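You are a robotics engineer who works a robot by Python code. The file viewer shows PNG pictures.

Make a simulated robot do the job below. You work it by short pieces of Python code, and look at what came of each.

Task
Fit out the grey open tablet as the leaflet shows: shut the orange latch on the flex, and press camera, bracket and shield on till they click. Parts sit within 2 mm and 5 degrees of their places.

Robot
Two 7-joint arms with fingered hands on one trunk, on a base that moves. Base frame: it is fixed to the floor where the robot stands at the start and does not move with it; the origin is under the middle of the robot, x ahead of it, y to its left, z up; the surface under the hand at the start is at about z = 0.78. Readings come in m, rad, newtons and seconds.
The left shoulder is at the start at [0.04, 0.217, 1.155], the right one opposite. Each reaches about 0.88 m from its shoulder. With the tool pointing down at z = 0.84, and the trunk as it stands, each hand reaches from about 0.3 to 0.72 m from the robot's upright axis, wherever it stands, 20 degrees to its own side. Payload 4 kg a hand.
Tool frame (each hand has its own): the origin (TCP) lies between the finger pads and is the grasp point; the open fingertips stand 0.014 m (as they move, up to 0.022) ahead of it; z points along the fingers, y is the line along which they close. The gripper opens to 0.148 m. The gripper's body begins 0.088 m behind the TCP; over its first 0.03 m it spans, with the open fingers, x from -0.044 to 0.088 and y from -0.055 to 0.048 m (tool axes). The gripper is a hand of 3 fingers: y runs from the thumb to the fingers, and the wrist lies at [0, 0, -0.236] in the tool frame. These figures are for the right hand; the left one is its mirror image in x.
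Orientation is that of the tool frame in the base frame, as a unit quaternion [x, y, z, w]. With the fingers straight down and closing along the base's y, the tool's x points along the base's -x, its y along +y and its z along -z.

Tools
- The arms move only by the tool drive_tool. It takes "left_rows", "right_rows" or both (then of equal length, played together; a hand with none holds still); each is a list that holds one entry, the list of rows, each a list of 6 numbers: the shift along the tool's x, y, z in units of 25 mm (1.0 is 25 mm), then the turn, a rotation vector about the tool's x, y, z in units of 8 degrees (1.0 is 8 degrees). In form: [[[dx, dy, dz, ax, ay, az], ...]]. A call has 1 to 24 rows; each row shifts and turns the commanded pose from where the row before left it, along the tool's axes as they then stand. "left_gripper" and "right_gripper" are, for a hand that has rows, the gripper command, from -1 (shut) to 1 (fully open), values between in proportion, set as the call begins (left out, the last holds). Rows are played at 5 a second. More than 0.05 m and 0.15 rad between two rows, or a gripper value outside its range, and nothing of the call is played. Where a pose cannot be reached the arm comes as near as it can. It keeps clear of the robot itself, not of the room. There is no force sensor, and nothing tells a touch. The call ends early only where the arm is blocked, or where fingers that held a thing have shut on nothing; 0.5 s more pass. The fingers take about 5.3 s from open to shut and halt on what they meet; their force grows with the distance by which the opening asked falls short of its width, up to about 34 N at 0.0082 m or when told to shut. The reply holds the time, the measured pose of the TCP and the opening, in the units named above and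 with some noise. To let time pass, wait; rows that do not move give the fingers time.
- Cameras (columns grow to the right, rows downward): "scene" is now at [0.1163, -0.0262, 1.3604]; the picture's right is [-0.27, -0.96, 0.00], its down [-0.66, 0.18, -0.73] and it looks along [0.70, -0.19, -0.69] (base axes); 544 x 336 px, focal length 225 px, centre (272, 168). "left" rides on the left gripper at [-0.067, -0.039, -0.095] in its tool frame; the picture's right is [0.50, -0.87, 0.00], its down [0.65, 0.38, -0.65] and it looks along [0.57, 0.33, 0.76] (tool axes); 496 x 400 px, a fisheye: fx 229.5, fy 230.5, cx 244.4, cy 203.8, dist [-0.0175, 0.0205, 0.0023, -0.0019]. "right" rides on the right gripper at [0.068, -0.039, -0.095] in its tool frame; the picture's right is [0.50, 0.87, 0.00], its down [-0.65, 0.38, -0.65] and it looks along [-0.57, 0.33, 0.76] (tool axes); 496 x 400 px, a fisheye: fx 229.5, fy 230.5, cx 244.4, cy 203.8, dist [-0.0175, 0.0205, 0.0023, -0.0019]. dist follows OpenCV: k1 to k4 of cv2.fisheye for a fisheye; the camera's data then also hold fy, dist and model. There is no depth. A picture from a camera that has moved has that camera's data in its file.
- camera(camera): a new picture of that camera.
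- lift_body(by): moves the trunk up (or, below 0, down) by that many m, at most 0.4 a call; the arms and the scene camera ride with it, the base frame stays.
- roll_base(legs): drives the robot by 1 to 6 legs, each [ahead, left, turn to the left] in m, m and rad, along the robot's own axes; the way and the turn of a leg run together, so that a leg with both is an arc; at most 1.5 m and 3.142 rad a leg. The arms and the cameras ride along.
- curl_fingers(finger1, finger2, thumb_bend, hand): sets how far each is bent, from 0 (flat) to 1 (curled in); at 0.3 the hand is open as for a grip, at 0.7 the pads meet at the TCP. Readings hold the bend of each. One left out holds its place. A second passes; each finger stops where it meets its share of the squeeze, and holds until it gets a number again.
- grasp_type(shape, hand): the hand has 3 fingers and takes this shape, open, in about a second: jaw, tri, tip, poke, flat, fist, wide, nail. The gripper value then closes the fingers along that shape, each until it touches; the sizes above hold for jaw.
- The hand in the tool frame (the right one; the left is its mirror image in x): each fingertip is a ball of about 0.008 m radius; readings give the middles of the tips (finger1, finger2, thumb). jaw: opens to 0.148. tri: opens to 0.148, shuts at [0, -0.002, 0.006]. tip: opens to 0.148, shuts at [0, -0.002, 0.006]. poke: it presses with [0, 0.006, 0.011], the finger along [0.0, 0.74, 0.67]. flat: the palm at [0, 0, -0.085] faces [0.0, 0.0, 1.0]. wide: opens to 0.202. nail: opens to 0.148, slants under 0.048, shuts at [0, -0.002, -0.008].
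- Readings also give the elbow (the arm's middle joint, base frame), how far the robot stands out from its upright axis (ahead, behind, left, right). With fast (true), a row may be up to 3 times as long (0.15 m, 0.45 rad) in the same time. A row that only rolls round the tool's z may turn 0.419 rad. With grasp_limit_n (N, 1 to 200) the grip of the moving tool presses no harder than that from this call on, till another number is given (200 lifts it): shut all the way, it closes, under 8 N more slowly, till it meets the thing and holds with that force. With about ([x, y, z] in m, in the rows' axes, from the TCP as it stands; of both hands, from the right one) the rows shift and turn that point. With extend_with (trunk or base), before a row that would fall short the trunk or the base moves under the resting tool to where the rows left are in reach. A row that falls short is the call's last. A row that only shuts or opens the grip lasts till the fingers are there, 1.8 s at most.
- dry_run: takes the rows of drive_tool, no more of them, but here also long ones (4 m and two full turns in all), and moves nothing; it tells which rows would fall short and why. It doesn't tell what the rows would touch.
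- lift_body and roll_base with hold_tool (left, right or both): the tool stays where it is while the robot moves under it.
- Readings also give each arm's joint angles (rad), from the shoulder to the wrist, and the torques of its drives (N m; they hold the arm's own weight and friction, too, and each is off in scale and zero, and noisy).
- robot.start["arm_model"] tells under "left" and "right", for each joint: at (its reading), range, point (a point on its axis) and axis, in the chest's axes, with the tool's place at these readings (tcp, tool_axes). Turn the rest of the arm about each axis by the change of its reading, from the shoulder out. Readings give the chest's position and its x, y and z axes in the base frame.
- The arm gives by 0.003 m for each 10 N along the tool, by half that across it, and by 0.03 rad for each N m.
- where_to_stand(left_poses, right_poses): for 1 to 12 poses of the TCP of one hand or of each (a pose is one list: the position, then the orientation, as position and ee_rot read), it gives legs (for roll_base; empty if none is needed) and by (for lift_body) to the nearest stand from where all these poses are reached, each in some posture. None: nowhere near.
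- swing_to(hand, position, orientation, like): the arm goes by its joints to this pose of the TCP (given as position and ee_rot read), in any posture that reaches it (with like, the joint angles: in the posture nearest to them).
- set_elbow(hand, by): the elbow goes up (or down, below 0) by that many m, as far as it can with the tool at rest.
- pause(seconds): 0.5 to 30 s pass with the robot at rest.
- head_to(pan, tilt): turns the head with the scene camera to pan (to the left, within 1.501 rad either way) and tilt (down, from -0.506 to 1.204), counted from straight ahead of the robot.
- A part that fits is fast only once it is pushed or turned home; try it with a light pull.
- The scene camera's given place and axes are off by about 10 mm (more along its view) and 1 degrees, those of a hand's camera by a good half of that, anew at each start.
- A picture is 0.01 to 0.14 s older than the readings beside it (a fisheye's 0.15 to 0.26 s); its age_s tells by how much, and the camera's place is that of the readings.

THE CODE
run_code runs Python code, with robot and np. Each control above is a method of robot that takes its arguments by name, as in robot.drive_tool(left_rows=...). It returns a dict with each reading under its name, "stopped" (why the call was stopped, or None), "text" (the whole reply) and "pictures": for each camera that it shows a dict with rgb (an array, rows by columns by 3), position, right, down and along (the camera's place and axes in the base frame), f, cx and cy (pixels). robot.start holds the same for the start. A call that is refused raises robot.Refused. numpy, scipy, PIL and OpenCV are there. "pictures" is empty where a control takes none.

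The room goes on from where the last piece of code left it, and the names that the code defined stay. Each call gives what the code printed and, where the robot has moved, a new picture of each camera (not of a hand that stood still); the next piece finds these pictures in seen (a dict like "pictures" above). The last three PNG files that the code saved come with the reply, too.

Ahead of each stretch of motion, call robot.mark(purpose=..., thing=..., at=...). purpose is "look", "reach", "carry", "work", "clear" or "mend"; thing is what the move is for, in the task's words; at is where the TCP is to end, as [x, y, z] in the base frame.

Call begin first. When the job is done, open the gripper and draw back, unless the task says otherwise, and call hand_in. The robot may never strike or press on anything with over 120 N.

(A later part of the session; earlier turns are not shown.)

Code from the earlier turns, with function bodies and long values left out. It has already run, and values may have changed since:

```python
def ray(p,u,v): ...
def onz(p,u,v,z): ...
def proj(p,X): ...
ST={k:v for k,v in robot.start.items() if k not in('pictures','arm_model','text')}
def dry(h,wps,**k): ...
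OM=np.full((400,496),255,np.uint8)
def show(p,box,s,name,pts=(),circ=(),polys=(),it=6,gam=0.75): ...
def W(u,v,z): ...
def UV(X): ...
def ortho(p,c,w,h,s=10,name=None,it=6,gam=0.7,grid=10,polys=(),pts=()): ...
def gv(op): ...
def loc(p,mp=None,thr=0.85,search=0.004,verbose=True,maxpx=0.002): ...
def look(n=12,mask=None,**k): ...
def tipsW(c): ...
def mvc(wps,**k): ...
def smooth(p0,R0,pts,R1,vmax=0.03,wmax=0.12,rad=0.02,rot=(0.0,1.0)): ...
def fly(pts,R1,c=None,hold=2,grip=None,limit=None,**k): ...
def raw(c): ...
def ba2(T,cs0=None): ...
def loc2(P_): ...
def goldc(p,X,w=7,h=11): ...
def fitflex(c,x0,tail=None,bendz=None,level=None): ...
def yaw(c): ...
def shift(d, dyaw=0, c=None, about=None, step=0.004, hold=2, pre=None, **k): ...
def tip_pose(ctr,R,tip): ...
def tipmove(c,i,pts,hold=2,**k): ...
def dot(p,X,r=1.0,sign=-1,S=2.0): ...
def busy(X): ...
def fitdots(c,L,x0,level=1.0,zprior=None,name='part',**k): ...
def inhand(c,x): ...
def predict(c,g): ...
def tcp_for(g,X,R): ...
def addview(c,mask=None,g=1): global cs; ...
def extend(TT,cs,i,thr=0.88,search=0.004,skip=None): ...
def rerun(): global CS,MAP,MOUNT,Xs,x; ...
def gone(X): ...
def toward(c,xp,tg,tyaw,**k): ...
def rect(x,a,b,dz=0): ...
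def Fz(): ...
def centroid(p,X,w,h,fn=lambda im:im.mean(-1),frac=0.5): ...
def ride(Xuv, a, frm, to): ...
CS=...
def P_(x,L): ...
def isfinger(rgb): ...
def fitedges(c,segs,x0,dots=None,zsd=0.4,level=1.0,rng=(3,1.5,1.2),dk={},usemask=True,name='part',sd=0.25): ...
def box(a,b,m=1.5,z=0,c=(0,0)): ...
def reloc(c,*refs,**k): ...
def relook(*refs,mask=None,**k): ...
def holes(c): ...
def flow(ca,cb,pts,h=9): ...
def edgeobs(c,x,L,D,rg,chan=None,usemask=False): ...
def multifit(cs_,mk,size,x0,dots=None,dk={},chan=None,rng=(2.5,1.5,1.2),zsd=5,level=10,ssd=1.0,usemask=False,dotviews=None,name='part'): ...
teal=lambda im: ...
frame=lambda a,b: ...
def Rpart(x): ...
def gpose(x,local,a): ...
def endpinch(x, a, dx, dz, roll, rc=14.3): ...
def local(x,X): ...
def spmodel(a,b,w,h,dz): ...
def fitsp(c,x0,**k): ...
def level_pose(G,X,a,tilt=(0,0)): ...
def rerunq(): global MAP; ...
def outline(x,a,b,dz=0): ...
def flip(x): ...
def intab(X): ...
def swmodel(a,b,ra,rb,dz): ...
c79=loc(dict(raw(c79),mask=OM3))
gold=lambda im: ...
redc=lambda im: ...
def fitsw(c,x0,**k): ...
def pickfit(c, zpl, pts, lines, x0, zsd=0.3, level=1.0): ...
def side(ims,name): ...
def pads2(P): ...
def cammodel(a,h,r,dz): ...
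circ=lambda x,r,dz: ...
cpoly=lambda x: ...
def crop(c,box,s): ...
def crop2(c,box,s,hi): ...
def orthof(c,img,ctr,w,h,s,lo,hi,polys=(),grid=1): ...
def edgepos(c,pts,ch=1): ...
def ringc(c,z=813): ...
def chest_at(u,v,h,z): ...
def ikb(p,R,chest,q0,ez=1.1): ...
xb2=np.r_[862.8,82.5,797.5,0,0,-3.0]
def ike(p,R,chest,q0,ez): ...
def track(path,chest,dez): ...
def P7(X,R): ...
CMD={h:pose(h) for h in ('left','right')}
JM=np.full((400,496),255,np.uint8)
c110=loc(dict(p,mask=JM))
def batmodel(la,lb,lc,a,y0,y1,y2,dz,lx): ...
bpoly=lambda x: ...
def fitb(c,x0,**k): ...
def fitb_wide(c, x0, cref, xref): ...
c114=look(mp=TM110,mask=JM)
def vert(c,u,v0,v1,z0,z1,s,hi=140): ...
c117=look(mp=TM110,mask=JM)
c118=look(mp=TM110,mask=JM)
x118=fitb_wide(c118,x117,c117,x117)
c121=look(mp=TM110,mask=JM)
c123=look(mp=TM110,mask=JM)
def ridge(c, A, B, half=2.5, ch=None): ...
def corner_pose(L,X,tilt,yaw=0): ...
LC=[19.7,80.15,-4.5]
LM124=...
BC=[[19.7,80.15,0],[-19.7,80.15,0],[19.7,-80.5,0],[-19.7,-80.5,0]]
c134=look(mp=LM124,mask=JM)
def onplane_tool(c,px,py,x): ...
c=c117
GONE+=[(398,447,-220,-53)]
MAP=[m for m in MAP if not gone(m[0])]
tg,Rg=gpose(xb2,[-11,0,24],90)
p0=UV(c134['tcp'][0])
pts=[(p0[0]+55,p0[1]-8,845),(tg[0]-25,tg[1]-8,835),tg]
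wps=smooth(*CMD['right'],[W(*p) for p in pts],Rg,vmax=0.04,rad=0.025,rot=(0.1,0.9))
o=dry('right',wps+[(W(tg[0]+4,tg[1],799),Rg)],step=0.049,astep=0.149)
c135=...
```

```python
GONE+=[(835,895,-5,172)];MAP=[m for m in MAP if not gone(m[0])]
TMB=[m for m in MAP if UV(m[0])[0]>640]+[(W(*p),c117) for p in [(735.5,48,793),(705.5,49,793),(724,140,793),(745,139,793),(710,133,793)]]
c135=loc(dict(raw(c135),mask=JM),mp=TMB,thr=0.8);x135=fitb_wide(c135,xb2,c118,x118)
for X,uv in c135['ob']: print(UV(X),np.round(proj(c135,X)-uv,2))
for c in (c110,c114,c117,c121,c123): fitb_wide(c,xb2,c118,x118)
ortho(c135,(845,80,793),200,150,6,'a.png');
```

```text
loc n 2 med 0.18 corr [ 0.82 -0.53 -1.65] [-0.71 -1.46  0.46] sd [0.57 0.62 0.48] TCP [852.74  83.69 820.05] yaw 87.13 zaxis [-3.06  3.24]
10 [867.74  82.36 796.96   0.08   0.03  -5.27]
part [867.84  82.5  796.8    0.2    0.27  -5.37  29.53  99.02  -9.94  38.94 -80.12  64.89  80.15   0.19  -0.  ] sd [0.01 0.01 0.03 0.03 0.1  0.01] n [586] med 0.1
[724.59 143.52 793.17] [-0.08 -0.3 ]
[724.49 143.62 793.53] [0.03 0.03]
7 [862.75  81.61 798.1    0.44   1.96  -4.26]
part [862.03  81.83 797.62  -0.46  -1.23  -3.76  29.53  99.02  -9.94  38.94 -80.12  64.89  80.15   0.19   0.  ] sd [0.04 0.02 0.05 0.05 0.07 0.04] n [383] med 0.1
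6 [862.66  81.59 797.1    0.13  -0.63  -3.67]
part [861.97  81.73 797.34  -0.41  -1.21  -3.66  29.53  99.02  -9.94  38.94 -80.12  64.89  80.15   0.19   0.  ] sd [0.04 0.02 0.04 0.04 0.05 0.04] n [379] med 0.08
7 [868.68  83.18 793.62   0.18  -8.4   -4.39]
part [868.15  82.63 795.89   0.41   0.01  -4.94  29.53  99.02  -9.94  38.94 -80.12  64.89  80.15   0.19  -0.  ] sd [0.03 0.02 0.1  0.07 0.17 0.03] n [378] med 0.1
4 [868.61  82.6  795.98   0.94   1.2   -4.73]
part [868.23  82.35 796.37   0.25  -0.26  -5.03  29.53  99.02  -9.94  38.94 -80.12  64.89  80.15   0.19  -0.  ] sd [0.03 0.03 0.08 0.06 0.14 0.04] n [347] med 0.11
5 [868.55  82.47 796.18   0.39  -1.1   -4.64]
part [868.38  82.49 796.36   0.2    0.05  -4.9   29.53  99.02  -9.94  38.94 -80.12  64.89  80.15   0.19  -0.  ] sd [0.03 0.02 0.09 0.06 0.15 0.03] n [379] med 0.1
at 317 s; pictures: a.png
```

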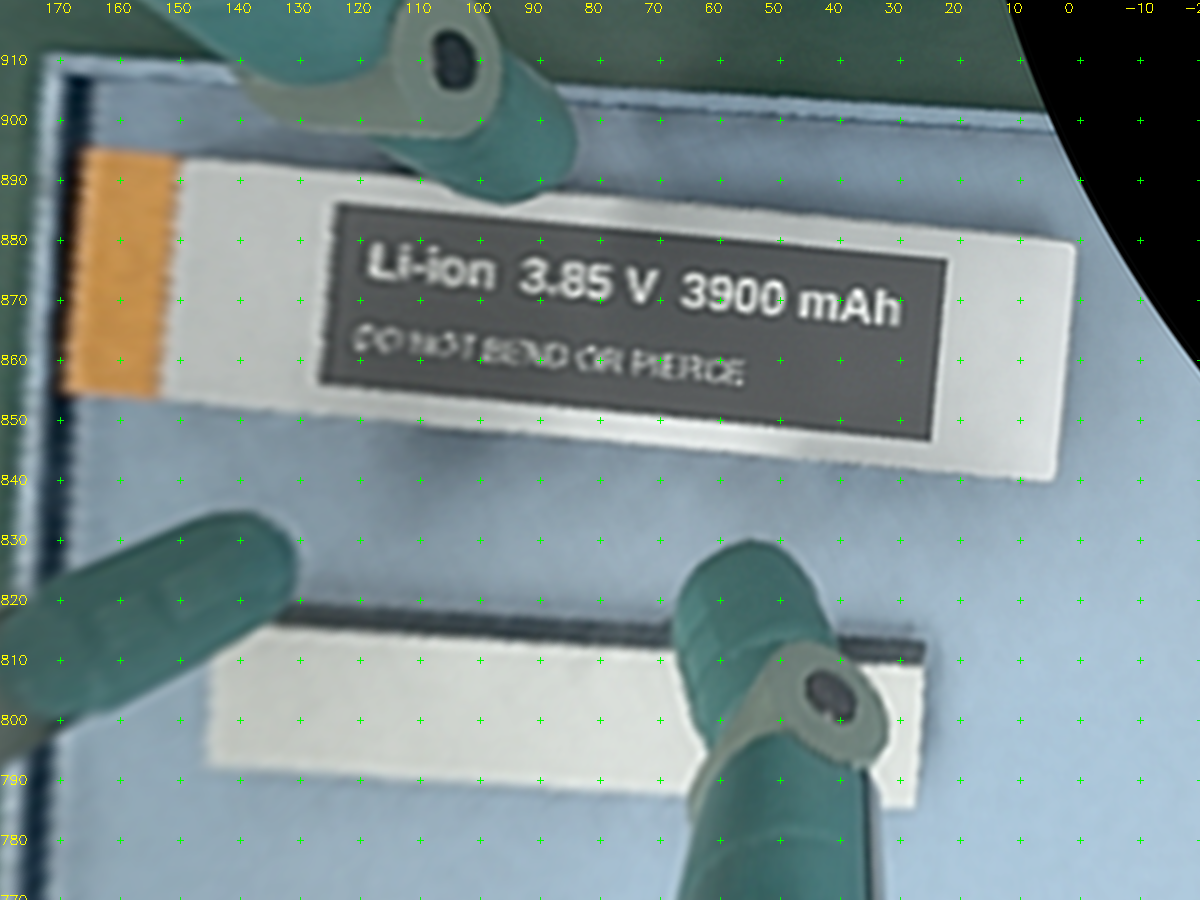

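```python
TMB=[(W(*p),c135) for p in [(816,144,793),(792.5,145,793),(809,26.5,793),(786,27.5,793),(735.5,48,793),(705.5,49,793),(724,140,793),(745,139,793),(912,175,788.7)]]+[(X,c135) for X,_ in MAP if UV(X)[0]>640]
xl=np.r_[x135[:3],0,0,x135[5]]
tg,Rg=gpose(xl,[-10.0,0,3.8],90)
fly([(tg[0],tg[1],tg[2]+12),tg],Rg,c=c135,vmax=0.006,rad=0.004,rot=(0,0.45),hold=2)
c136=look(mp=TMB,mask=JM);x136=fitb_wide(c136,x135,c118,x118)
print(local(x136,c136['tcp'][0]),[local(x136,t) for t in tipsW(c136)])
```

```text
t 319.1 uvz [857.3   82.69 803.1 ] err [-0.59 -0.75  2.5 ] deg [-0.   -0.    0.02] open 0.0652 q [1.276, 1.112, -2.032, 0.806, -1.424, 1.131, 0.297] tau [10.74, 4.64, 4.36, -1.82, 0.08, 0.0, -0.1]
loc n 2 med 0.08 corr [ 0.39  0.08 -0.85] [-0.28 -0.74 -0.97] sd [0.38 0.57 0.4 ] TCP [857.69  82.76 802.25] yaw 84.59 zaxis [ 0.74 -0.28]
10 [868.25  82.07 797.11   0.38   0.31  -5.54]
part [868.25  82.07 797.12   0.25   0.56  -5.44  29.53  99.02  -9.94  38.94 -80.12  64.89  80.15   0.19   0.  ] sd [0.01 0.01 0.03 0.03 0.09 0.01] n [571] med 0.11
[-10.64  -0.29   5.02] [array([-31.05, -35.23,  -0.87]), array([-30.39,  35.47,  -1.52]), array([29.94,  0.51, -1.34])]
at 319 s; pictures: scene, right
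```

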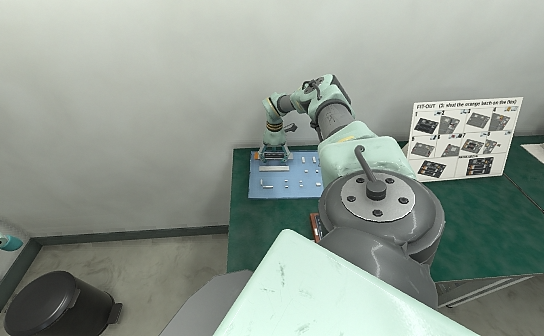

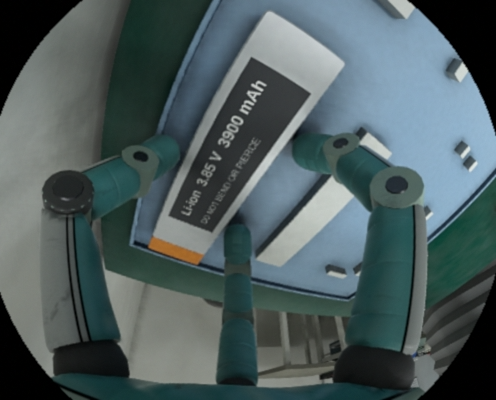

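```python
mvc([],grip=gv(0.044),limit=6,hold=2)
c137=look(mp=TMB,mask=JM);x137=fitb_wide(c137,x136,c118,x118)
L=[local(x137,t) for t in tipsW(c137)];print(local(x137,c137['tcp'][0]),L,np.round(np.linalg.norm(c137['tips'][:,:2],axis=1)*1e3,1))
if max(l[2] for l in L)<1.2 and ST['right_opening']>0.049:
    G6=inhand(c137,x137)
    robot.mark(purpose='carry',thing='battery',at=list(W(466.5,-136.5,822)))
    mvc([(CMD['right'][0]+[0,0,0.005],None,0.0025),(CMD['right'][0]+W(-3,0,14),None,0.005)],hold=2)
    c138=look(mp=TMB,mask=JM);xp=predict(c138,G6);print(xp);x138=fitb_wide(c138,xp,c118,x118)
    TL=np.array([local(x138,t) for t in tipsW(c138)]);print(local(x138,c138['tcp'][0]),TL)
    G6=inhand(c138,x138)
    for tilt in ((-3,0),(-4,0),(-4,-1),(-4.5,0),(-5,0)):
        x=corner_pose([0,80.15,-5.2],(476.35,-57.1,807.6),tilt);print(tilt,np.round(x[:3],2),np.round(P_(x,TL),1).tolist())
```

```text
t 320.2 uvz [857.4  82.7 803.5] err [-0.49 -0.73  2.9 ] deg [ 0.01 -0.16  0.02] open 0.0522 q [1.278, 1.112, -2.032, 0.806, -1.424, 1.133, 0.297] tau [11.46, 5.14, 3.96, -1.26, 0.05, 0.18, -0.07]
loc n 2 med 0.09 corr [ 0.52  0.01 -1.14] [-0.4  -0.84 -1.34] sd [0.38 0.57 0.41] TCP [857.91  82.72 802.36] yaw 84.57 zaxis [ 3.67 -0.27]
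10 [867.19  82.08 797.71   0.11   0.32  -5.63]
part [867.2   82.2  797.35   0.29   0.56  -5.8   29.53  99.02  -9.94  38.94 -80.12  64.89  80.15   0.19   0.  ] sd [0.01 0.01 0.03 0.04 0.09 0.01] n [514] med 0.12
[-9.35 -0.41  4.92] [array([-25.22, -26.43,   0.9 ]), array([-26.44,  23.56,   0.38]), array([25.33, -0.1 , -0.4 ])] [30.5 29.5 34.6]
t 321.4 uvz [854.03  83.29 816.5 ] err [-0.86 -0.14  1.9 ] deg [-0.08 -0.08  0.02] open 0.0487 q [1.333, 1.15, -2.049, 0.887, -1.477, 1.143, 0.347] tau [11.94, 4.75, 4.84, -1.35, -0.01, 0.14, -0.03]
loc n 3 med 0.06 corr [ 0.6  0.4 -1.9] [ 0.31 -1.11 -0.01] sd [0.15 0.29 0.21] TCP [854.63  83.69 814.6 ] yaw 84.65 zaxis [ 2.59 -1.04]
[863.92    83.18   809.58     0.2491   0.6257  -5.7255]
10 [862.87  83.31 807.48  -1.12  -7.12  -5.81]
part [862.79  83.45 806.97  -0.69  -7.41  -6.02  29.53  99.02  -9.94  38.94 -80.12  64.89  80.15   0.19   0.  ] sd [0.01 0.01 0.03 0.04 0.07 0.01] n [488] med 0.1
[-7.08 -0.61  8.63] [[-24.02 -23.91   5.7 ]
 [-24.14  21.39   6.52]
 [ 25.54  -0.03  -1.9 ]]
(-3, 0) [ 476.35 -136.87  816.99] [[452.3, -160.4, 823.9], [452.2, -115.2, 822.4], [501.9, -137.0, 815.1]]
(-4, 0) [ 476.35 -136.69  818.38] [[452.3, -160.1, 825.7], [452.2, -114.9, 823.4], [501.9, -136.9, 816.5]]
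(-4, -1) [ 476.21 -136.69  818.38] [[452.1, -160.2, 825.3], [452.0, -114.9, 823.0], [501.8, -136.8, 816.9]]
(-4.5, 0) [ 476.35 -136.59  819.07] [[452.3, -160.0, 826.6], [452.2, -114.8, 823.9], [501.9, -136.8, 817.2]]
(-5, 0) [ 476.35 -136.49  819.77] [[452.3, -159.8, 827.5], [452.2, -114.6, 824.4], [501.9, -136.7, 817.9]]
at 321 s; pictures: scene, right
```

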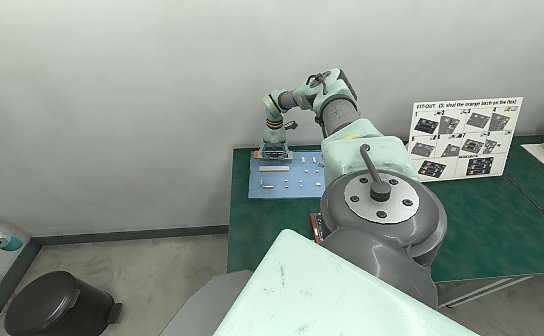

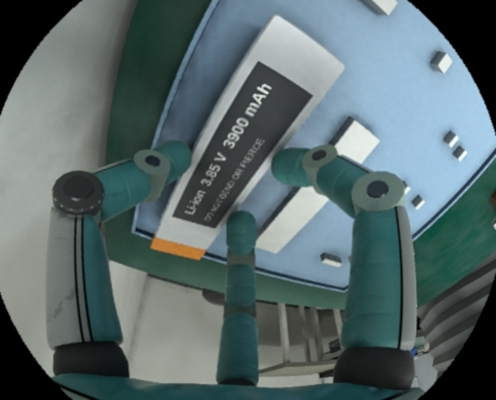

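```python
robot.mark(purpose='mend',thing='battery',at=list(W(853,84,800.6)))
shift((-0.5,0,-8.8),c=c138,step=0.003,hold=0)
mvc([],grip=gv(0.066),hold=1)
c139=look(mp=TMB,mask=JM);x139=fitb_wide(c139,np.r_[862.5,83.4,797.2,0,0,-6],c118,x118)
print(local(x139,c139['tcp'][0]),[local(x139,t) for t in tipsW(c139)],np.round(np.linalg.norm(c139['tips'][:,:2],axis=1)*1e3,1))
```

```text
t 322.5 uvz [854.14  84.33 806.9 ] err [0.   0.64 1.1 ] deg [-0.02  0.06  0.  ] open 0.0487 q [1.302, 1.134, -2.039, 0.86, -1.456, 1.129, 0.335] tau [11.14, 4.14, 5.03, -1.83, 0.1, -0.06, -0.09]
t 323.9 uvz [853.99  84.61 807.  ] err [-0.15  0.92  1.2 ] deg [ 0.07 -0.01  0.  ] open 0.065 q [1.304, 1.134, -2.039, 0.86, -1.456, 1.129, 0.335] tau [11.17, 5.04, 4.29, -1.42, 0.03, 0.1, -0.06]
loc n 2 med 0.08 corr [-0.15 -0.51  0.02] [-0.03 -0.06  2.41] sd [0.37 0.56 0.41] TCP [853.83  84.1  807.02] yaw 84.79 zaxis [2.89 0.11]
10 [862.24  83.61 797.    -0.23  -1.08  -5.95]
part [862.21  83.78 796.75   0.18  -0.01  -5.87  29.53  99.02  -9.94  38.94 -80.12  64.89  80.15   0.19   0.  ] sd [0.01 0.01 0.03 0.03 0.09 0.01] n [589] med 0.11
[-8.36 -0.5  10.26] [array([-27.34, -35.64,   4.7 ]), array([-29.86,  34.93,   4.2 ]), array([32.36, -0.75,  3.78])] [39.9 41.5 40.7]
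at 324 s; pictures: scene, right
```

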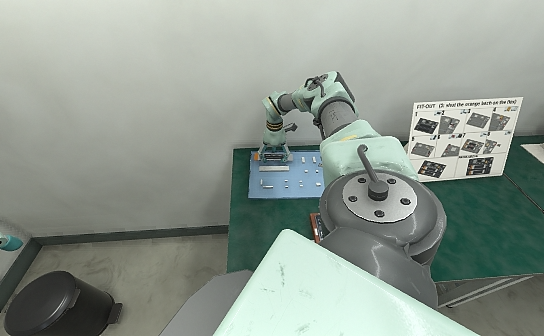

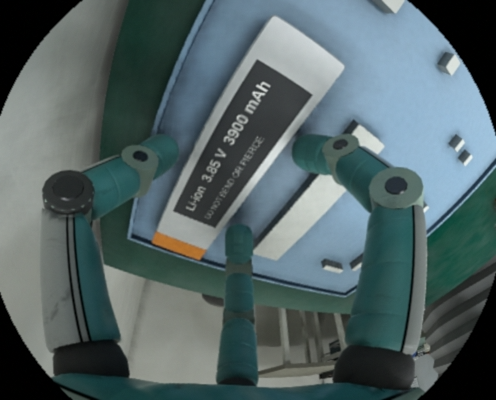

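```python
shift((-1.6,0.5,-6.7),(0,-1.0,-0.6),pre=5.5,step=0.0028,hold=1)
mvc([],grip=gv(0.044),limit=6,hold=2)
c140=look(mp=TMB,mask=JM);x140=fitb_wide(c140,x139,c118,x118)
L=[local(x140,t) for t in tipsW(c140)];print(local(x140,c140['tcp'][0]),L,np.round(np.linalg.norm(c140['tips'][:,:2],axis=1)*1e3,1))
if max(l[2] for l in L[:2])<-0.3 and ST['right_opening']>0.049:
    G6=inhand(c140,x140)
    robot.mark(purpose='carry',thing='battery',at=list(W(466.5,-136.5,822)))
    mvc([(CMD['right'][0]+[0,0,0.005],None,0.0025),(CMD['right'][0]+W(-1,0,12),None,0.004)],hold=2)
    c141=look(mp=TMB,mask=JM);xp=predict(c141,G6);print(xp);x141=fitb_wide(c141,xp,c118,x118)
    TL=np.array([local(x141,t) for t in tipsW(c141)]);print(local(x141,c141['tcp'][0]),TL)
    G6=inhand(c141,x141)
    for tilt in ((-4,0),(-4.5,0),(-5,0),(-5,-1),(-5.5,0)):
        x=corner_pose([0,80.15,-5.2],(476.35,-57.1,807.6),tilt);print(tilt,np.round(x[:3],2),np.round(P_(x,TL),1).tolist())
```

```text
t 324.9 uvz [851.78  83.89 800.7 ] err [-0.75 -0.3   1.6 ] deg [ 0.05 -0.23 -0.38] open 0.0655 q [1.297, 1.145, -2.042, 0.902, -1.475, 1.08, 0.41] tau [10.52, 3.96, 4.58, -1.86, 0.09, -0.09, 0.01]
t 326.4 uvz [851.66  83.97 800.5 ] err [-0.87 -0.22  1.4 ] deg [ 0.12 -0.15 -0.22] open 0.052 q [1.297, 1.145, -2.042, 0.902, -1.475, 1.079, 0.41] tau [11.26, 4.9, 4.8, -1.75, 0.02, 0.09, -0.08]
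loc n 2 med 0.13 corr [-0.03  0.3  -0.44] [-0.11 -0.47 -1.26] sd [0.37 0.56 0.4 ] TCP [851.63  84.27 800.06] yaw 83.76 zaxis [23.08  0.74]
10 [861.62  83.59 796.6    0.53   0.3   -6.52]
part [861.69  83.65 796.46   0.33   0.67  -6.44  29.53  99.02  -9.94  38.94 -80.12  64.89  80.15   0.19  -0.  ] sd [0.01 0.01 0.03 0.03 0.1  0.01] n [541] med 0.16
[-10.11  -0.5    3.48] [array([-26.25, -25.66,  -1.56]), array([-26.31,  23.04,  -1.92]), array([25.95, -0.08, -0.56])] [30.  28.7 35.9]
t 327.8 uvz [849.99  83.65 813.9 ] err [-1.54 -0.54  2.8 ] deg [ 0.04 -0.07 -0.22] open 0.052 q [1.339, 1.169, -2.054, 0.948, -1.513, 1.101, 0.431] tau [11.78, 3.38, 4.85, -1.56, 0.04, 0.11, -0.09]
loc n 2 med 0.12 corr [ 0.63 -0.48 -2.48] [-0.57 -1.01 -0.75] sd [0.16 0.28 0.23] TCP [850.62  83.17 811.42] yaw 83.78 zaxis [22.26 -1.17]
[860.68    82.54   807.81     0.2193   0.7199  -6.4136]
10 [860.65  82.53 807.95   0.47   1.02  -6.39]
part [860.7   82.57 807.86   0.71   0.99  -6.54  29.53  99.02  -9.94  38.94 -80.12  64.89  80.15   0.19  -0.  ] sd [0.01 0.01 0.03 0.04 0.1  0.01] n [503] med 0.11
[-10.14  -0.51   3.38] [[-26.2  -25.75  -1.55]
 [-26.36  22.94  -2.3 ]
 [ 25.94  -0.05  -0.45]]
(-4, 0) [ 476.35 -136.69  818.38] [[450.2, -162.5, 818.6], [450.0, -114.0, 814.5], [502.3, -136.8, 817.9]]
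(-4.5, 0) [ 476.35 -136.59  819.07] [[450.2, -162.4, 819.5], [450.0, -113.9, 815.0], [502.3, -136.7, 818.6]]
(-5, 0) [ 476.35 -136.49  819.77] [[450.2, -162.3, 820.5], [450.0, -113.8, 815.5], [502.3, -136.6, 819.3]]
(-5, -1) [ 476.2  -136.49  819.76] [[450.0, -162.3, 820.0], [449.9, -113.9, 815.0], [502.1, -136.6, 819.8]]
(-5.5, 0) [ 476.35 -136.38  820.46] [[450.2, -162.2, 821.4], [450.0, -113.8, 816.0], [502.3, -136.5, 820.0]]
at 328 s; pictures: scene, right
```

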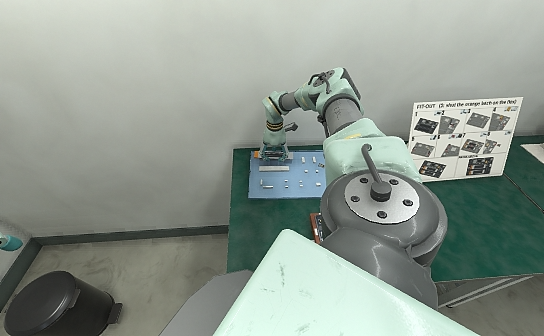

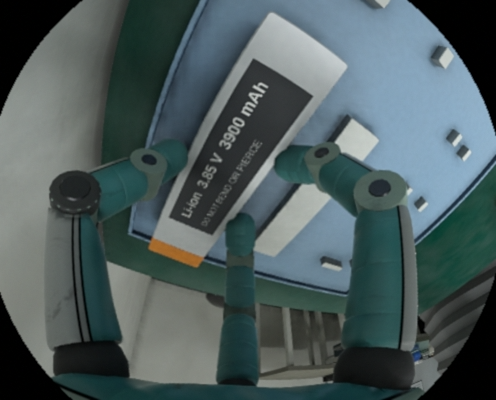

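```python
TILT=(-5.5,1.8)
xt=corner_pose(LC,(496.0,-57.1,818),TILT);tg,Rg=level_pose(G6,xt[:3],0,TILT);p0=UV(c141['tcp'][0])
pts=[(p0[0]-20,p0[1]-10,843),(tg[0]+25,tg[1]+15,846),tg]
CMD['right']=(c141['tcp'][0].copy(),c141['tcp'][1].copy())
wps=smooth(*CMD['right'],[W(*p) for p in pts],Rg,vmax=0.035,rad=0.025);o=dry('right',wps,step=0.049,astep=0.149)
if 'every row' in o['text']:
    fly(pts,Rg,vmax=0.035,rad=0.025,hold=3)
    c142=look(mp=LM124+[m for m in MAP if intab(m[0])],mask=JM,thr=0.85);xp=predict(c142,G6);print(xp);x142=fitb_wide(c142,xp,c118,x118)
    ortho(c142,(470,-155,809.6),270,190,5,'a.png');
    print([ridge(c142,(u,v0,809.5),(u,v1,809.5)) for u in (497.4,455.3) for v0,v1 in ((-60,-67),(-208,-214))],ridge(c142,(493,-219,809.5),(496,-219,809.5),2))
```

```text
20 every row is in reach
right fingertips at the last pose, as now bent (base frame): [[0.414, -0.242, 0.835], [0.422, -0.194, 0.829], [0.469, -0.227, 0.831]]
t 333.3 uvz [ 467.02 -136.07  837.4 ] err [0.48 0.52 2.89] deg [ 0.01  0.28 -0.13] open 0.052 q [1.381, 2.182, -2.421, 2.396, -2.707, 1.133, 1.107] tau [-6.47, 1.58, 3.9, 3.02, 0.09, 0.1, -0.1]
loc n 32 med 0.33 corr [-0.13 -0.08 -0.35] [1.05 0.43 1.59] sd [0.06 0.05 0.09] TCP [ 466.89 -136.16  837.05] yaw 90.43 zaxis [   4.13 -103.49]
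[ 476.9    -135.98    833.26     -5.4273    2.1154   -0.1176]
9 [ 476.96 -136.03  833.51   -5.8     2.42    0.09]
part [ 476.93 -136.03  833.59   -5.74    1.75    0.08   29.53   99.02   -9.94   38.94  -80.12   64.89   80.15    0.19    0.  ] sd [0.01 0.01 0.03 0.02 0.09 0.01] n [524] med 0.11
[array([nan, nan]), array([nan, nan]), array([455.88, -63.5 ]), array([ 452.95, -211.  ])] [ 494.5  -220.18]
at 333 s; pictures: scene, right, a.png
```

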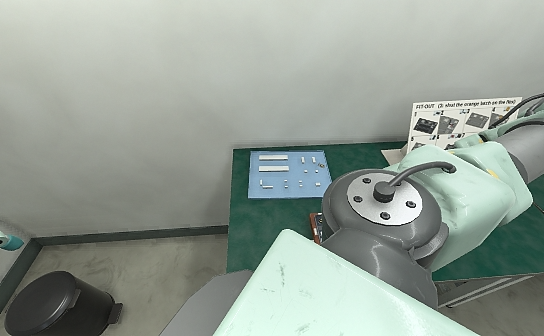

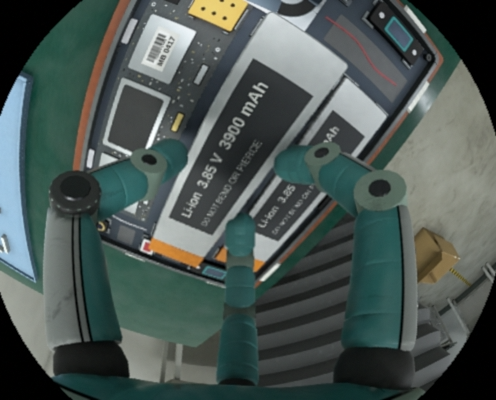

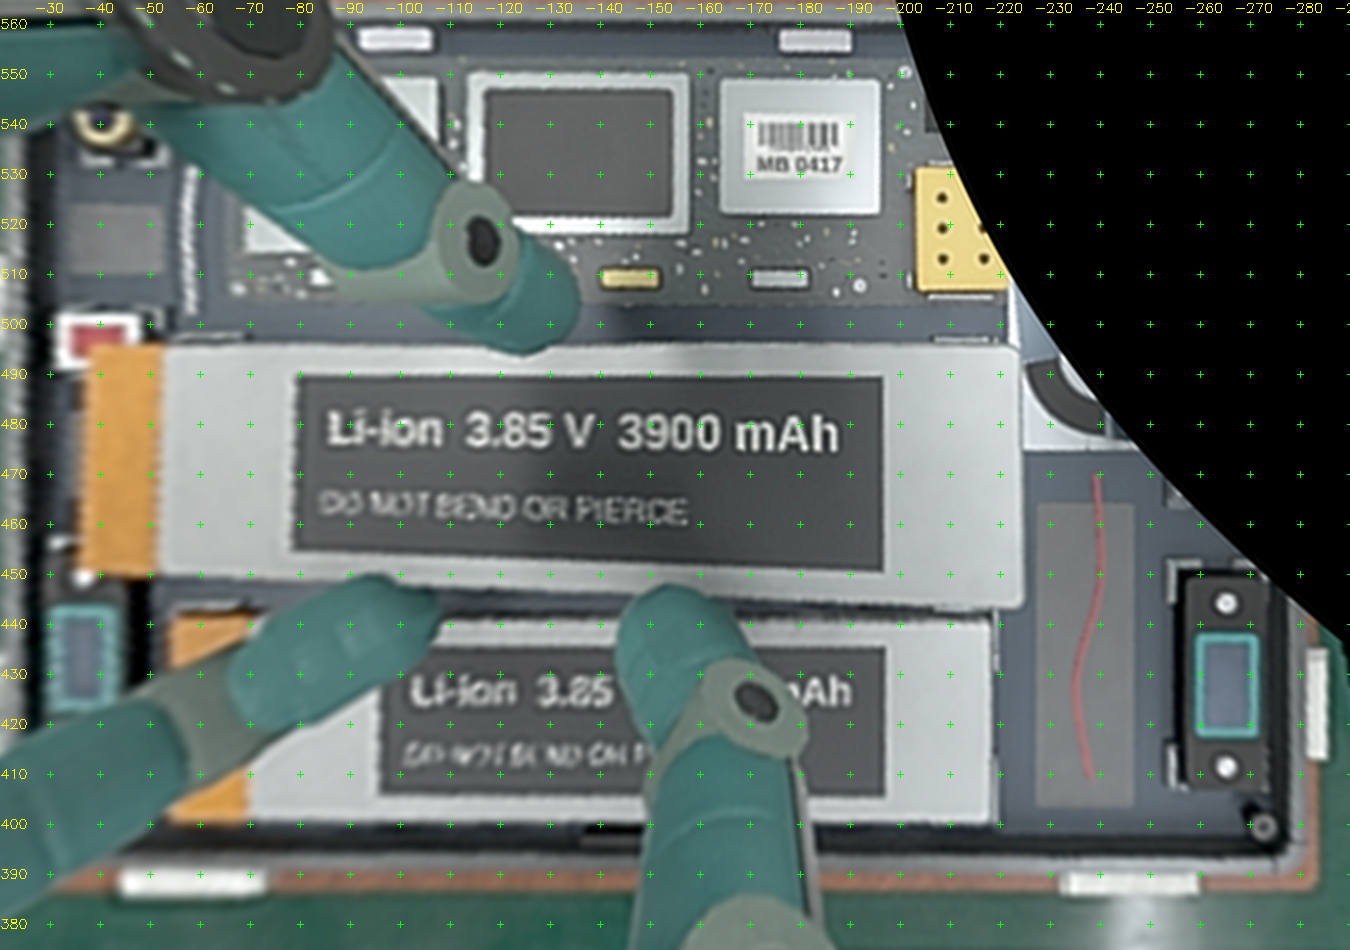

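```python
side([ortho(c142,(497,-60,809.5),36,24,18,grid=5),ortho(c142,(497,-210,809.5),36,24,18,grid=5)],'a.png')
side([ortho(c142,(440,-60,809.5),36,24,18,grid=5),ortho(c142,(438,-210,809.5),36,24,18,grid=5)],'b.png')
xb=fitb(c142,np.r_[422.2,-137.3,812.6,0,0,-0.3])
print([ridge(c,(497.4,v0,809.5),(497.4,v1,809.5)) for c in (CS[2],c79,CS[18]) for v0,v1 in ((-60,-67),(-208,-214))])
```

```text
part [ 422.39 -137.49  812.22    0.16    0.58   -0.28   29.53   99.02   -9.94   38.94  -80.12   64.89   80.15    0.19    0.  ] sd [0.03 0.02 0.06 0.06 0.07 0.04] n [388] med 0.1
[array([497.69, -63.5 ]), array([ 497.15, -211.  ]), array([497.36, -63.5 ]), array([nan, nan]), array([nan, nan]), array([ 497.37, -211.  ])]
at 333 s; pictures: a.png, b.png
```

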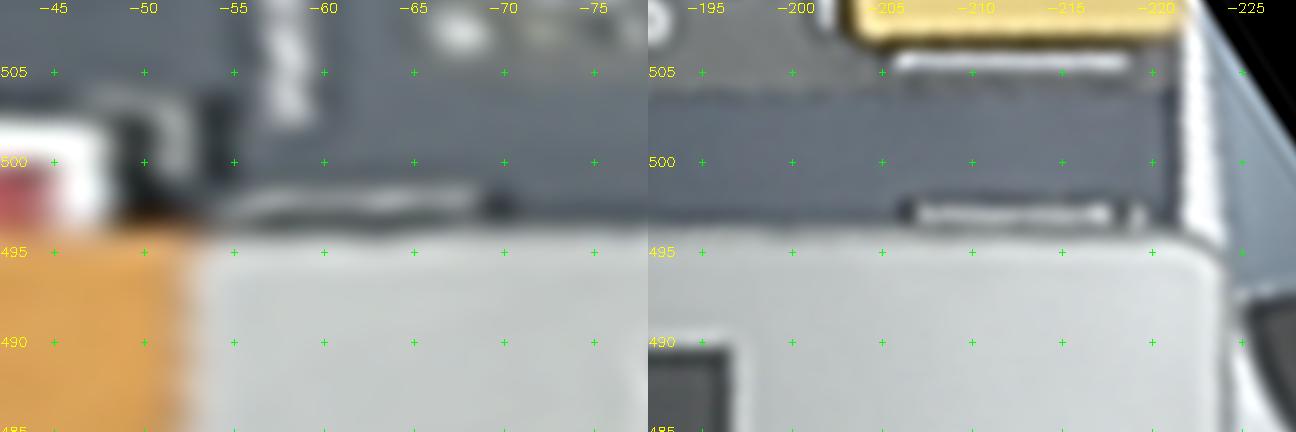

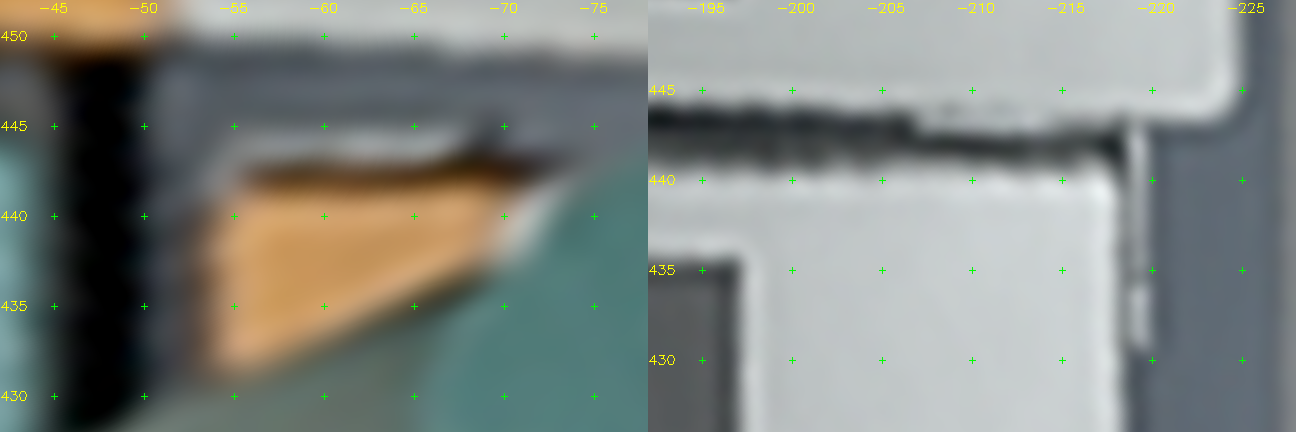

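```python
G6=inhand(c142,x142);LC=[19.7,80.15,-5.2];RC=[19.7,-80.5,-5.2]
LM142=[(X,c142) for X,uv in c142['ob'] if np.linalg.norm(proj(c142,X)-uv)<1.2]+[(W(*p),c142) for p in [(508,-192,809.2),(509.5,-171,810),(509.5,-181,810),(509.5,-151,810),(523,-165,811),(523,-195,811),(519,-157,811),(390,-234,811),(390,-259,811),(405,-246,807.5),(410,-237.5,807.5),(463,-246,807.5),(407.5,-196.5,812.4),(407.5,-99,812.4),(403,-72,812.4),(421,-263,812.3),(400,-272,812)]]
xt=corner_pose(LC,(496.5,-57.1,811),TILT,-0.4);tg,Rg=level_pose(G6,xt[:3],-0.4,TILT);print(P_(xt,[LC,RC]))
fly([(tg[0],tg[1],tg[2]+4),tg],Rg,c=c142,vmax=0.005,rad=0.003,hold=3)
c143=look(mp=LM142,mask=JM);xp=predict(c143,G6);print(xp);x143=fitb(c143,xp)
print(P_(x143,[LC,RC]),[UV(t) for t in tipsW(c143)])
```

```text
[[ 496.5     -57.1     811.    ]
 [ 495.621  -217.0049  826.4299]]
t 334.6 uvz [ 467.52 -135.98  827.4 ] err [ 1.02  0.28 -0.54] deg [-0.28 -0.03  0.39] open 0.052 q [1.41, 2.171, -2.466, 2.377, -2.726, 1.122, 1.121] tau [-5.83, 1.46, 3.79, 3.41, 0.05, 0.22, 0.0]
loc n 37 med 0.07 corr [-0.65 -0.69  0.6 ] [ 0.95 -0.17  2.32] sd [0.04 0.03 0.06] TCP [ 466.86 -136.67  828.  ] yaw 90.46 zaxis [   4.81 -103.58]
[ 476.9    -136.54    824.54     -5.7416    1.7154    0.0294]
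part [ 476.91 -136.54  824.6    -5.81    1.53    0.14   29.53   99.02   -9.94   38.94  -80.12   64.89   80.15    0.19   -0.  ] sd [0.01 0.01 0.03 0.03 0.09 0.01] n [532] med 0.12
[[ 496.1638  -57.3076  810.793 ]
 [ 496.7631 -217.1328  827.0396]] [array([ 450.69, -162.24,  826.06]), array([ 450.4 , -113.83,  820.72]), array([ 502.78, -136.61,  822.84])]
at 335 s; pictures: scene, right
```

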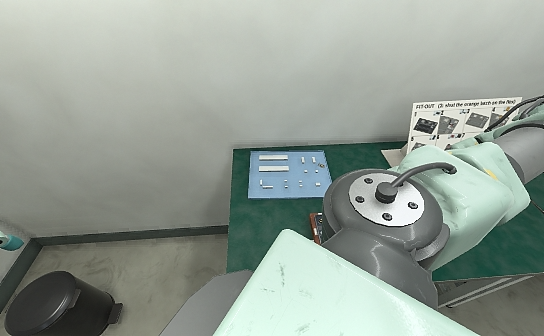

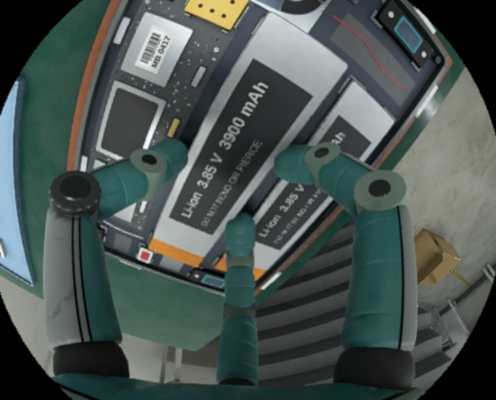

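```python
cl=P_(x143,LC)[0];G6=inhand(c143,x143)
shift((0.3,0.15,-2.9),-0.55,about=cl,pre=2.9,step=0.0015,hold=2)
c144=look(mp=LM142,mask=JM);xp=predict(c144,G6);print(xp);x144=fitb(c144,xp)
print(P_(x144,[LC,RC,[-19.7,80.15,-5.2]]),[UV(t) for t in tipsW(c144)])
```

```text
t 335.7 uvz [ 465.41 -136.17  825.8 ] err [-0.63 -0.35  0.76] deg [-0.42 -0.4   0.13] open 0.0519 q [1.428, 2.171, -2.484, 2.375, -2.742, 1.129, 1.14] tau [-5.49, 1.32, 3.39, 3.18, 0.01, 0.06, -0.06]
loc n 35 med 0.05 corr [ 1.16  0.06 -0.27] [2.21 0.23 0.3 ] sd [0.04 0.03 0.06] TCP [ 466.57 -136.11  825.53] yaw 89.51 zaxis [   9.32 -104.74]
[ 476.64   -136.15    822.2      -5.8455    1.2733   -0.8629]
part [ 476.64 -136.15  822.27   -5.5     1.02   -0.64   29.53   99.02   -9.94   38.94  -80.12   64.89   80.15    0.19   -0.  ] sd [0.01 0.01 0.03 0.03 0.09 0.01] n [537] med 0.12
[[ 497.0674  -57.1106  809.0697]
 [ 495.4076 -217.01    824.4925]
 [ 457.6757  -56.6385  809.725 ]] [array([ 450.  , -161.42,  823.52]), array([ 450.52, -113.02,  818.13]), array([ 502.52, -136.64,  820.6 ])]
at 336 s; pictures: scene
```

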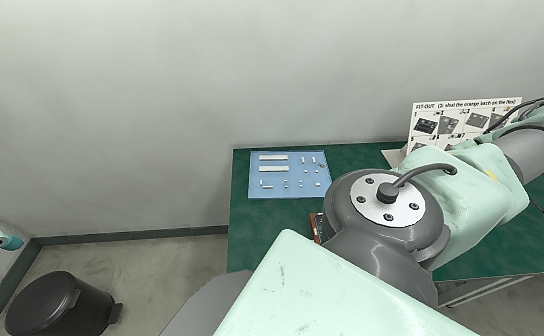

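```python
shift((-0.4,-0.25,-0.4),0.25,about=x144[:3],hold=2)
c145=look(mp=LM142,mask=JM);xp=predict(c145,G6);print(xp);x145=fitb(c145,xp)
print(P_(x145,[LC,RC,[-19.7,80.15,-5.2]]),[UV(t) for t in tipsW(c145)])
```

```text
t 336.4 uvz [ 464.79 -136.08  824.7 ] err [-0.85  0.03  0.06] deg [-0.42 -0.41 -0.12] open 0.0519 q [1.429, 2.173, -2.489, 2.374, -2.745, 1.126, 1.14] tau [-5.63, 2.16, 3.47, 3.51, 0.04, 0.24, -0.09]
loc n 36 med 0.1 corr [ 1.3  -0.57  0.02] [2.5  0.12 1.7 ] sd [0.04 0.03 0.06] TCP [ 466.08 -136.65  824.72] yaw 89.59 zaxis [   9.58 -104.43]
[ 476.15   -136.67    821.38     -5.8306    1.2587   -0.7824]
part [ 476.15 -136.74  821.41   -5.71    1.03   -0.59   29.53   99.02   -9.94   38.94  -80.12   64.89   80.15    0.19   -0.  ] sd [0.01 0.01 0.03 0.03 0.09 0.01] n [535] med 0.12
[[ 496.5102  -57.7339  807.9116]
 [ 494.9977 -217.5764  823.9276]
 [ 457.1183  -57.2945  808.5764]] [array([ 450.06, -160.51,  822.44]), array([ 450.  , -113.58,  817.31]), array([ 502.03, -137.13,  819.78])]
at 336 s; pictures: scene
```

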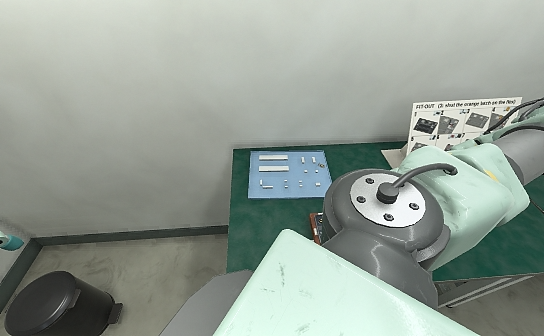

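```python
shift((0,0.4,0),0.22,about=P_(x145,[0,80,0])[0],hold=2)
c146=look(mp=LM142,mask=JM);xp=predict(c146,G6);print(xp);x146=fitb(c146,xp)
print(P_(x146,[LC,RC,[-19.7,80.15,-5.2]]),[UV(t) for t in tipsW(c146)])
```

```text
t 337.1 uvz [ 465.06 -135.93  824.2 ] err [-0.88 -0.17 -0.44] deg [-0.25 -0.36  0.24] open 0.0519 q [1.428, 2.169, -2.489, 2.372, -2.745, 1.124, 1.134] tau [-6.68, 1.61, 4.01, 3.72, 0.02, 0.16, -0.07]
loc n 35 med 0.06 corr [ 1.18 -0.65  0.03] [-0.06  0.66 -0.94] sd [0.04 0.03 0.06] TCP [ 466.25 -136.58  824.23] yaw 90.01 zaxis [   9.04 -104.14]
[ 476.31   -136.52    820.88     -5.8268    1.2914   -0.3619]
part [ 476.31 -136.58  820.9    -5.71    1.22   -0.14   29.53   99.02   -9.94   38.94  -80.12   64.89   80.15    0.19   -0.  ] sd [0.01 0.01 0.03 0.03 0.1  0.01] n [541] med 0.12
[[ 496.0078  -57.414   807.3329]
 [ 495.7769 -217.2657  823.3265]
 [ 456.6168  -57.274   808.1637]] [array([ 450.4 , -160.55,  821.97]), array([ 449.99, -113.62,  816.85]), array([ 502.19, -136.79,  819.25])]
at 337 s; pictures: scene
```

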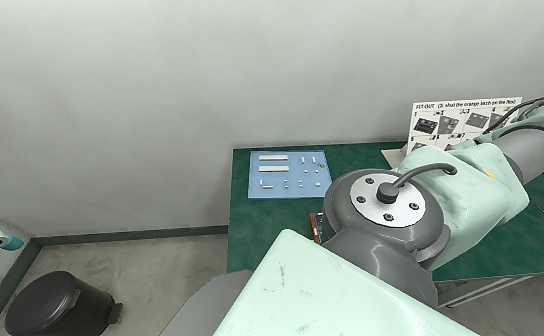

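```python
robot.mark(purpose='clear',thing='battery',at=list(W(470,-136,845)))
mvc([],grip=gv(0.060),hold=2)
c147=look(mp=LM142,mask=JM);x147=fitb_wide(c147,np.r_[476.4,-137.3,812.6,0,0,-0.2],c118,x118)
print(np.round(P_(x147,BC),1),np.round(c147['tips']*1e3,1),[UV(t) for t in tipsW(c147)])
xb=fitb(c147,np.r_[422.2,-137.3,812.6,0,0,-0.3])
ortho(c147,(450,-137,809.6),200,120,7,'a.png');
```

```text
t 338.3 uvz [ 466.72 -137.15  825.2 ] err [ 0.77 -1.39  0.56] deg [-0.25 -0.37  0.07] open 0.0602 q [1.426, 2.171, -2.485, 2.374, -2.744, 1.122, 1.134] tau [-6.05, 2.45, 3.01, 4.05, 0.28, 0.05, -0.03]
loc n 36 med 0.07 corr [-0.03  0.4  -0.55] [0.22 0.43 2.11] sd [0.04 0.03 0.06] TCP [ 466.69 -136.75  824.65] yaw 90.03 zaxis [   9.44 -103.83]
9 [ 475.95 -137.15  812.06   -0.22   -0.19   -0.45]
part [ 475.98 -137.12  812.09    0.05    0.39   -0.27   29.53   99.02   -9.94   38.94  -80.12   64.89   80.15    0.19    0.  ] sd [0.01 0.01 0.03 0.03 0.09 0.01] n [580] med 0.11
[[ 496.1  -57.1  812. ]
 [ 456.7  -56.9  812.3]
 [ 495.3 -217.7  811.9]
 [ 455.9 -217.5  812.2]] [[ 33.4  18.7   6.2]
 [-33.5  17.    4.3]
 [  0.  -38.7   6.4]] [array([ 448.06, -170.64,  821.78]), array([ 449.71, -103.9 ,  816.74]), array([ 505.44, -137.36,  818.65])]
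part [ 422.26 -137.44  812.17    0.19    0.51   -0.38   29.53   99.02   -9.94   38.94  -80.12   64.89   80.15    0.19    0.  ] sd [0.03 0.02 0.05 0.05 0.06 0.04] n [376] med 0.15
at 338 s; pictures: scene, right, a.png
```

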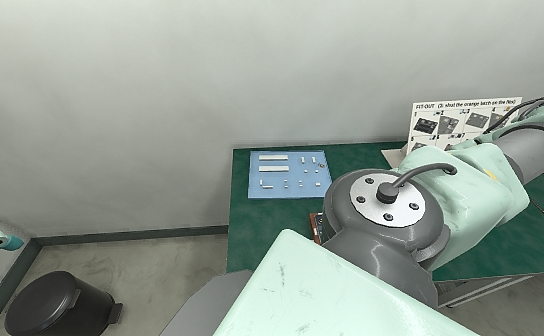

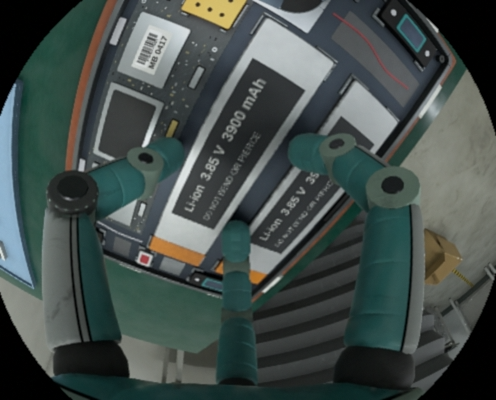

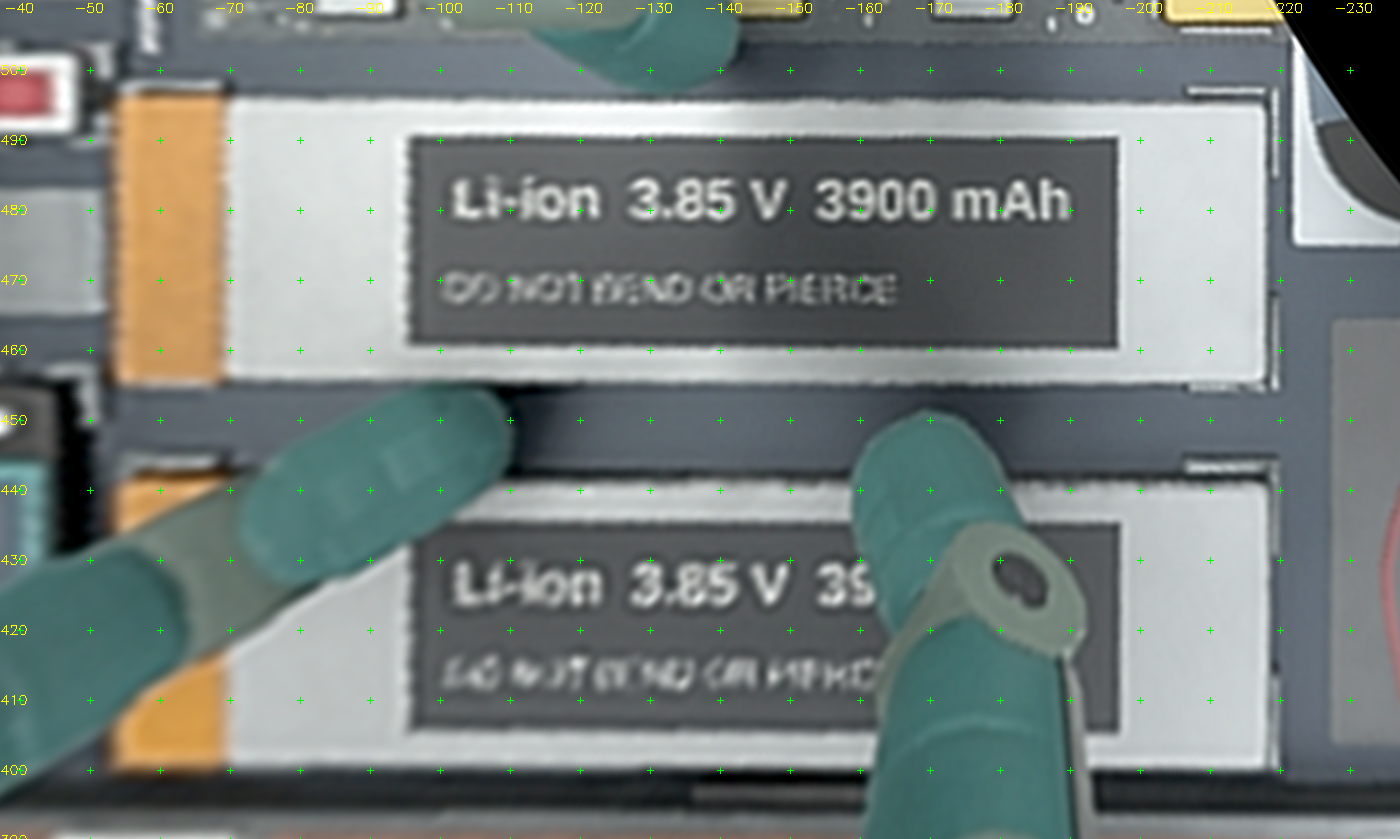

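```python
GONE+=[(452,501,-220,-53)];MAP=[m for m in MAP if not gone(m[0])]
ALL={k:v for k,v in globals().items() if k[0]=='c' and k[1:].isdigit() and isinstance(v,dict) and 'rgb' in v}
def best(X,n=12):
    r=[]
    for k,c in ALL.items():
        uv=proj(c,W(*X))
        if 5<uv[0]<490 and 5<uv[1]<395 and np.hypot(uv[0]-244,uv[1]-204)<250 and c.get('mask',OM) is not None and c.get('mask',OM)[int(uv[1]),int(uv[0])]>0: r.append((round(np.linalg.norm(c['position']-W(*X))*1e3),k,np.round(UV(c['position'])).tolist()))
    return sorted(r)[:n]
for r in best((807.5,-113.4,787)): print(r)
for r in best((541,-280,810),25): print(r)
side([ortho(c,(808,-111,786.5),50,50,9,grid=5,gam=0.55) for c in (CS[15],CS[13],CS[7])],'a.png')
side([ortho(c,(541,-272,812),50,50,9,grid=5,gam=0.55) for c in (CS[1],CS[17],CS[10])],'b.png')
side([np.rot90(show(CS[6],(135,100,215,205),8,None),2).copy(),np.rot90(show(CS[6],(145,55,200,105),14,None),2).copy()],'c.png')
```

```text
(94, 'c40', [829.0, -126.0, 878.0])
(100, 'c39', [833.0, -127.0, 883.0])
(101, 'c41', [829.0, -126.0, 885.0])
(111, 'c38', [814.0, -123.0, 898.0])
(151, 'c24', [696.0, -67.0, 877.0])
(152, 'c25', [694.0, -68.0, 877.0])
(159, 'c26', [694.0, -68.0, 889.0])
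(163, 'c23', [696.0, -65.0, 895.0])
(165, 'c61', [717.0, -16.0, 885.0])
(167, 'c60', [716.0, -16.0, 887.0])
(175, 'c62', [715.0, -16.0, 899.0])
(176, 'c59', [717.0, -16.0, 903.0])
(95, 'c46', [541.0, -303.0, 902.0])
(97, 'c44', [544.0, -310.0, 903.0])
(97, 'c47', [543.0, -312.0, 902.0])
(97, 'c54', [541.0, -311.0, 902.0])
(98, 'c51', [541.0, -312.0, 902.0])
(98, 'c53', [541.0, -311.0, 903.0])
(99, 'c48', [543.0, -312.0, 904.0])
(100, 'c56', [542.0, -316.0, 903.0])
(101, 'c43', [544.0, -310.0, 906.0])
(101, 'c57', [542.0, -316.0, 904.0])
(102, 'c50', [542.0, -313.0, 907.0])
(103, 'c45', [541.0, -302.0, 910.0])
(103, 'c52', [541.0, -311.0, 908.0])
(105, 'c55', [541.0, -311.0, 910.0])
(108, 'c49', [542.0, -312.0, 914.0])
(110, 'c21', [515.0, -292.0, 916.0])
(111, 'c20', [515.0, -287.0, 918.0])
(112, 'c18', [475.0, -303.0, 897.0])
(113, 'c16', [474.0, -304.0, 898.0])
(113, 'c17', [474.0, -303.0, 898.0])
(113, 'c22', [507.0, -285.0, 918.0])
(117, 'c15', [474.0, -303.0, 903.0])
(120, 'c19', [514.0, -273.0, 926.0])
(120, 'c58', [542.0, -320.0, 923.0])
(121, 'c42', [539.0, -310.0, 927.0])
at 338 s; pictures: a.png, b.png, c.png
```

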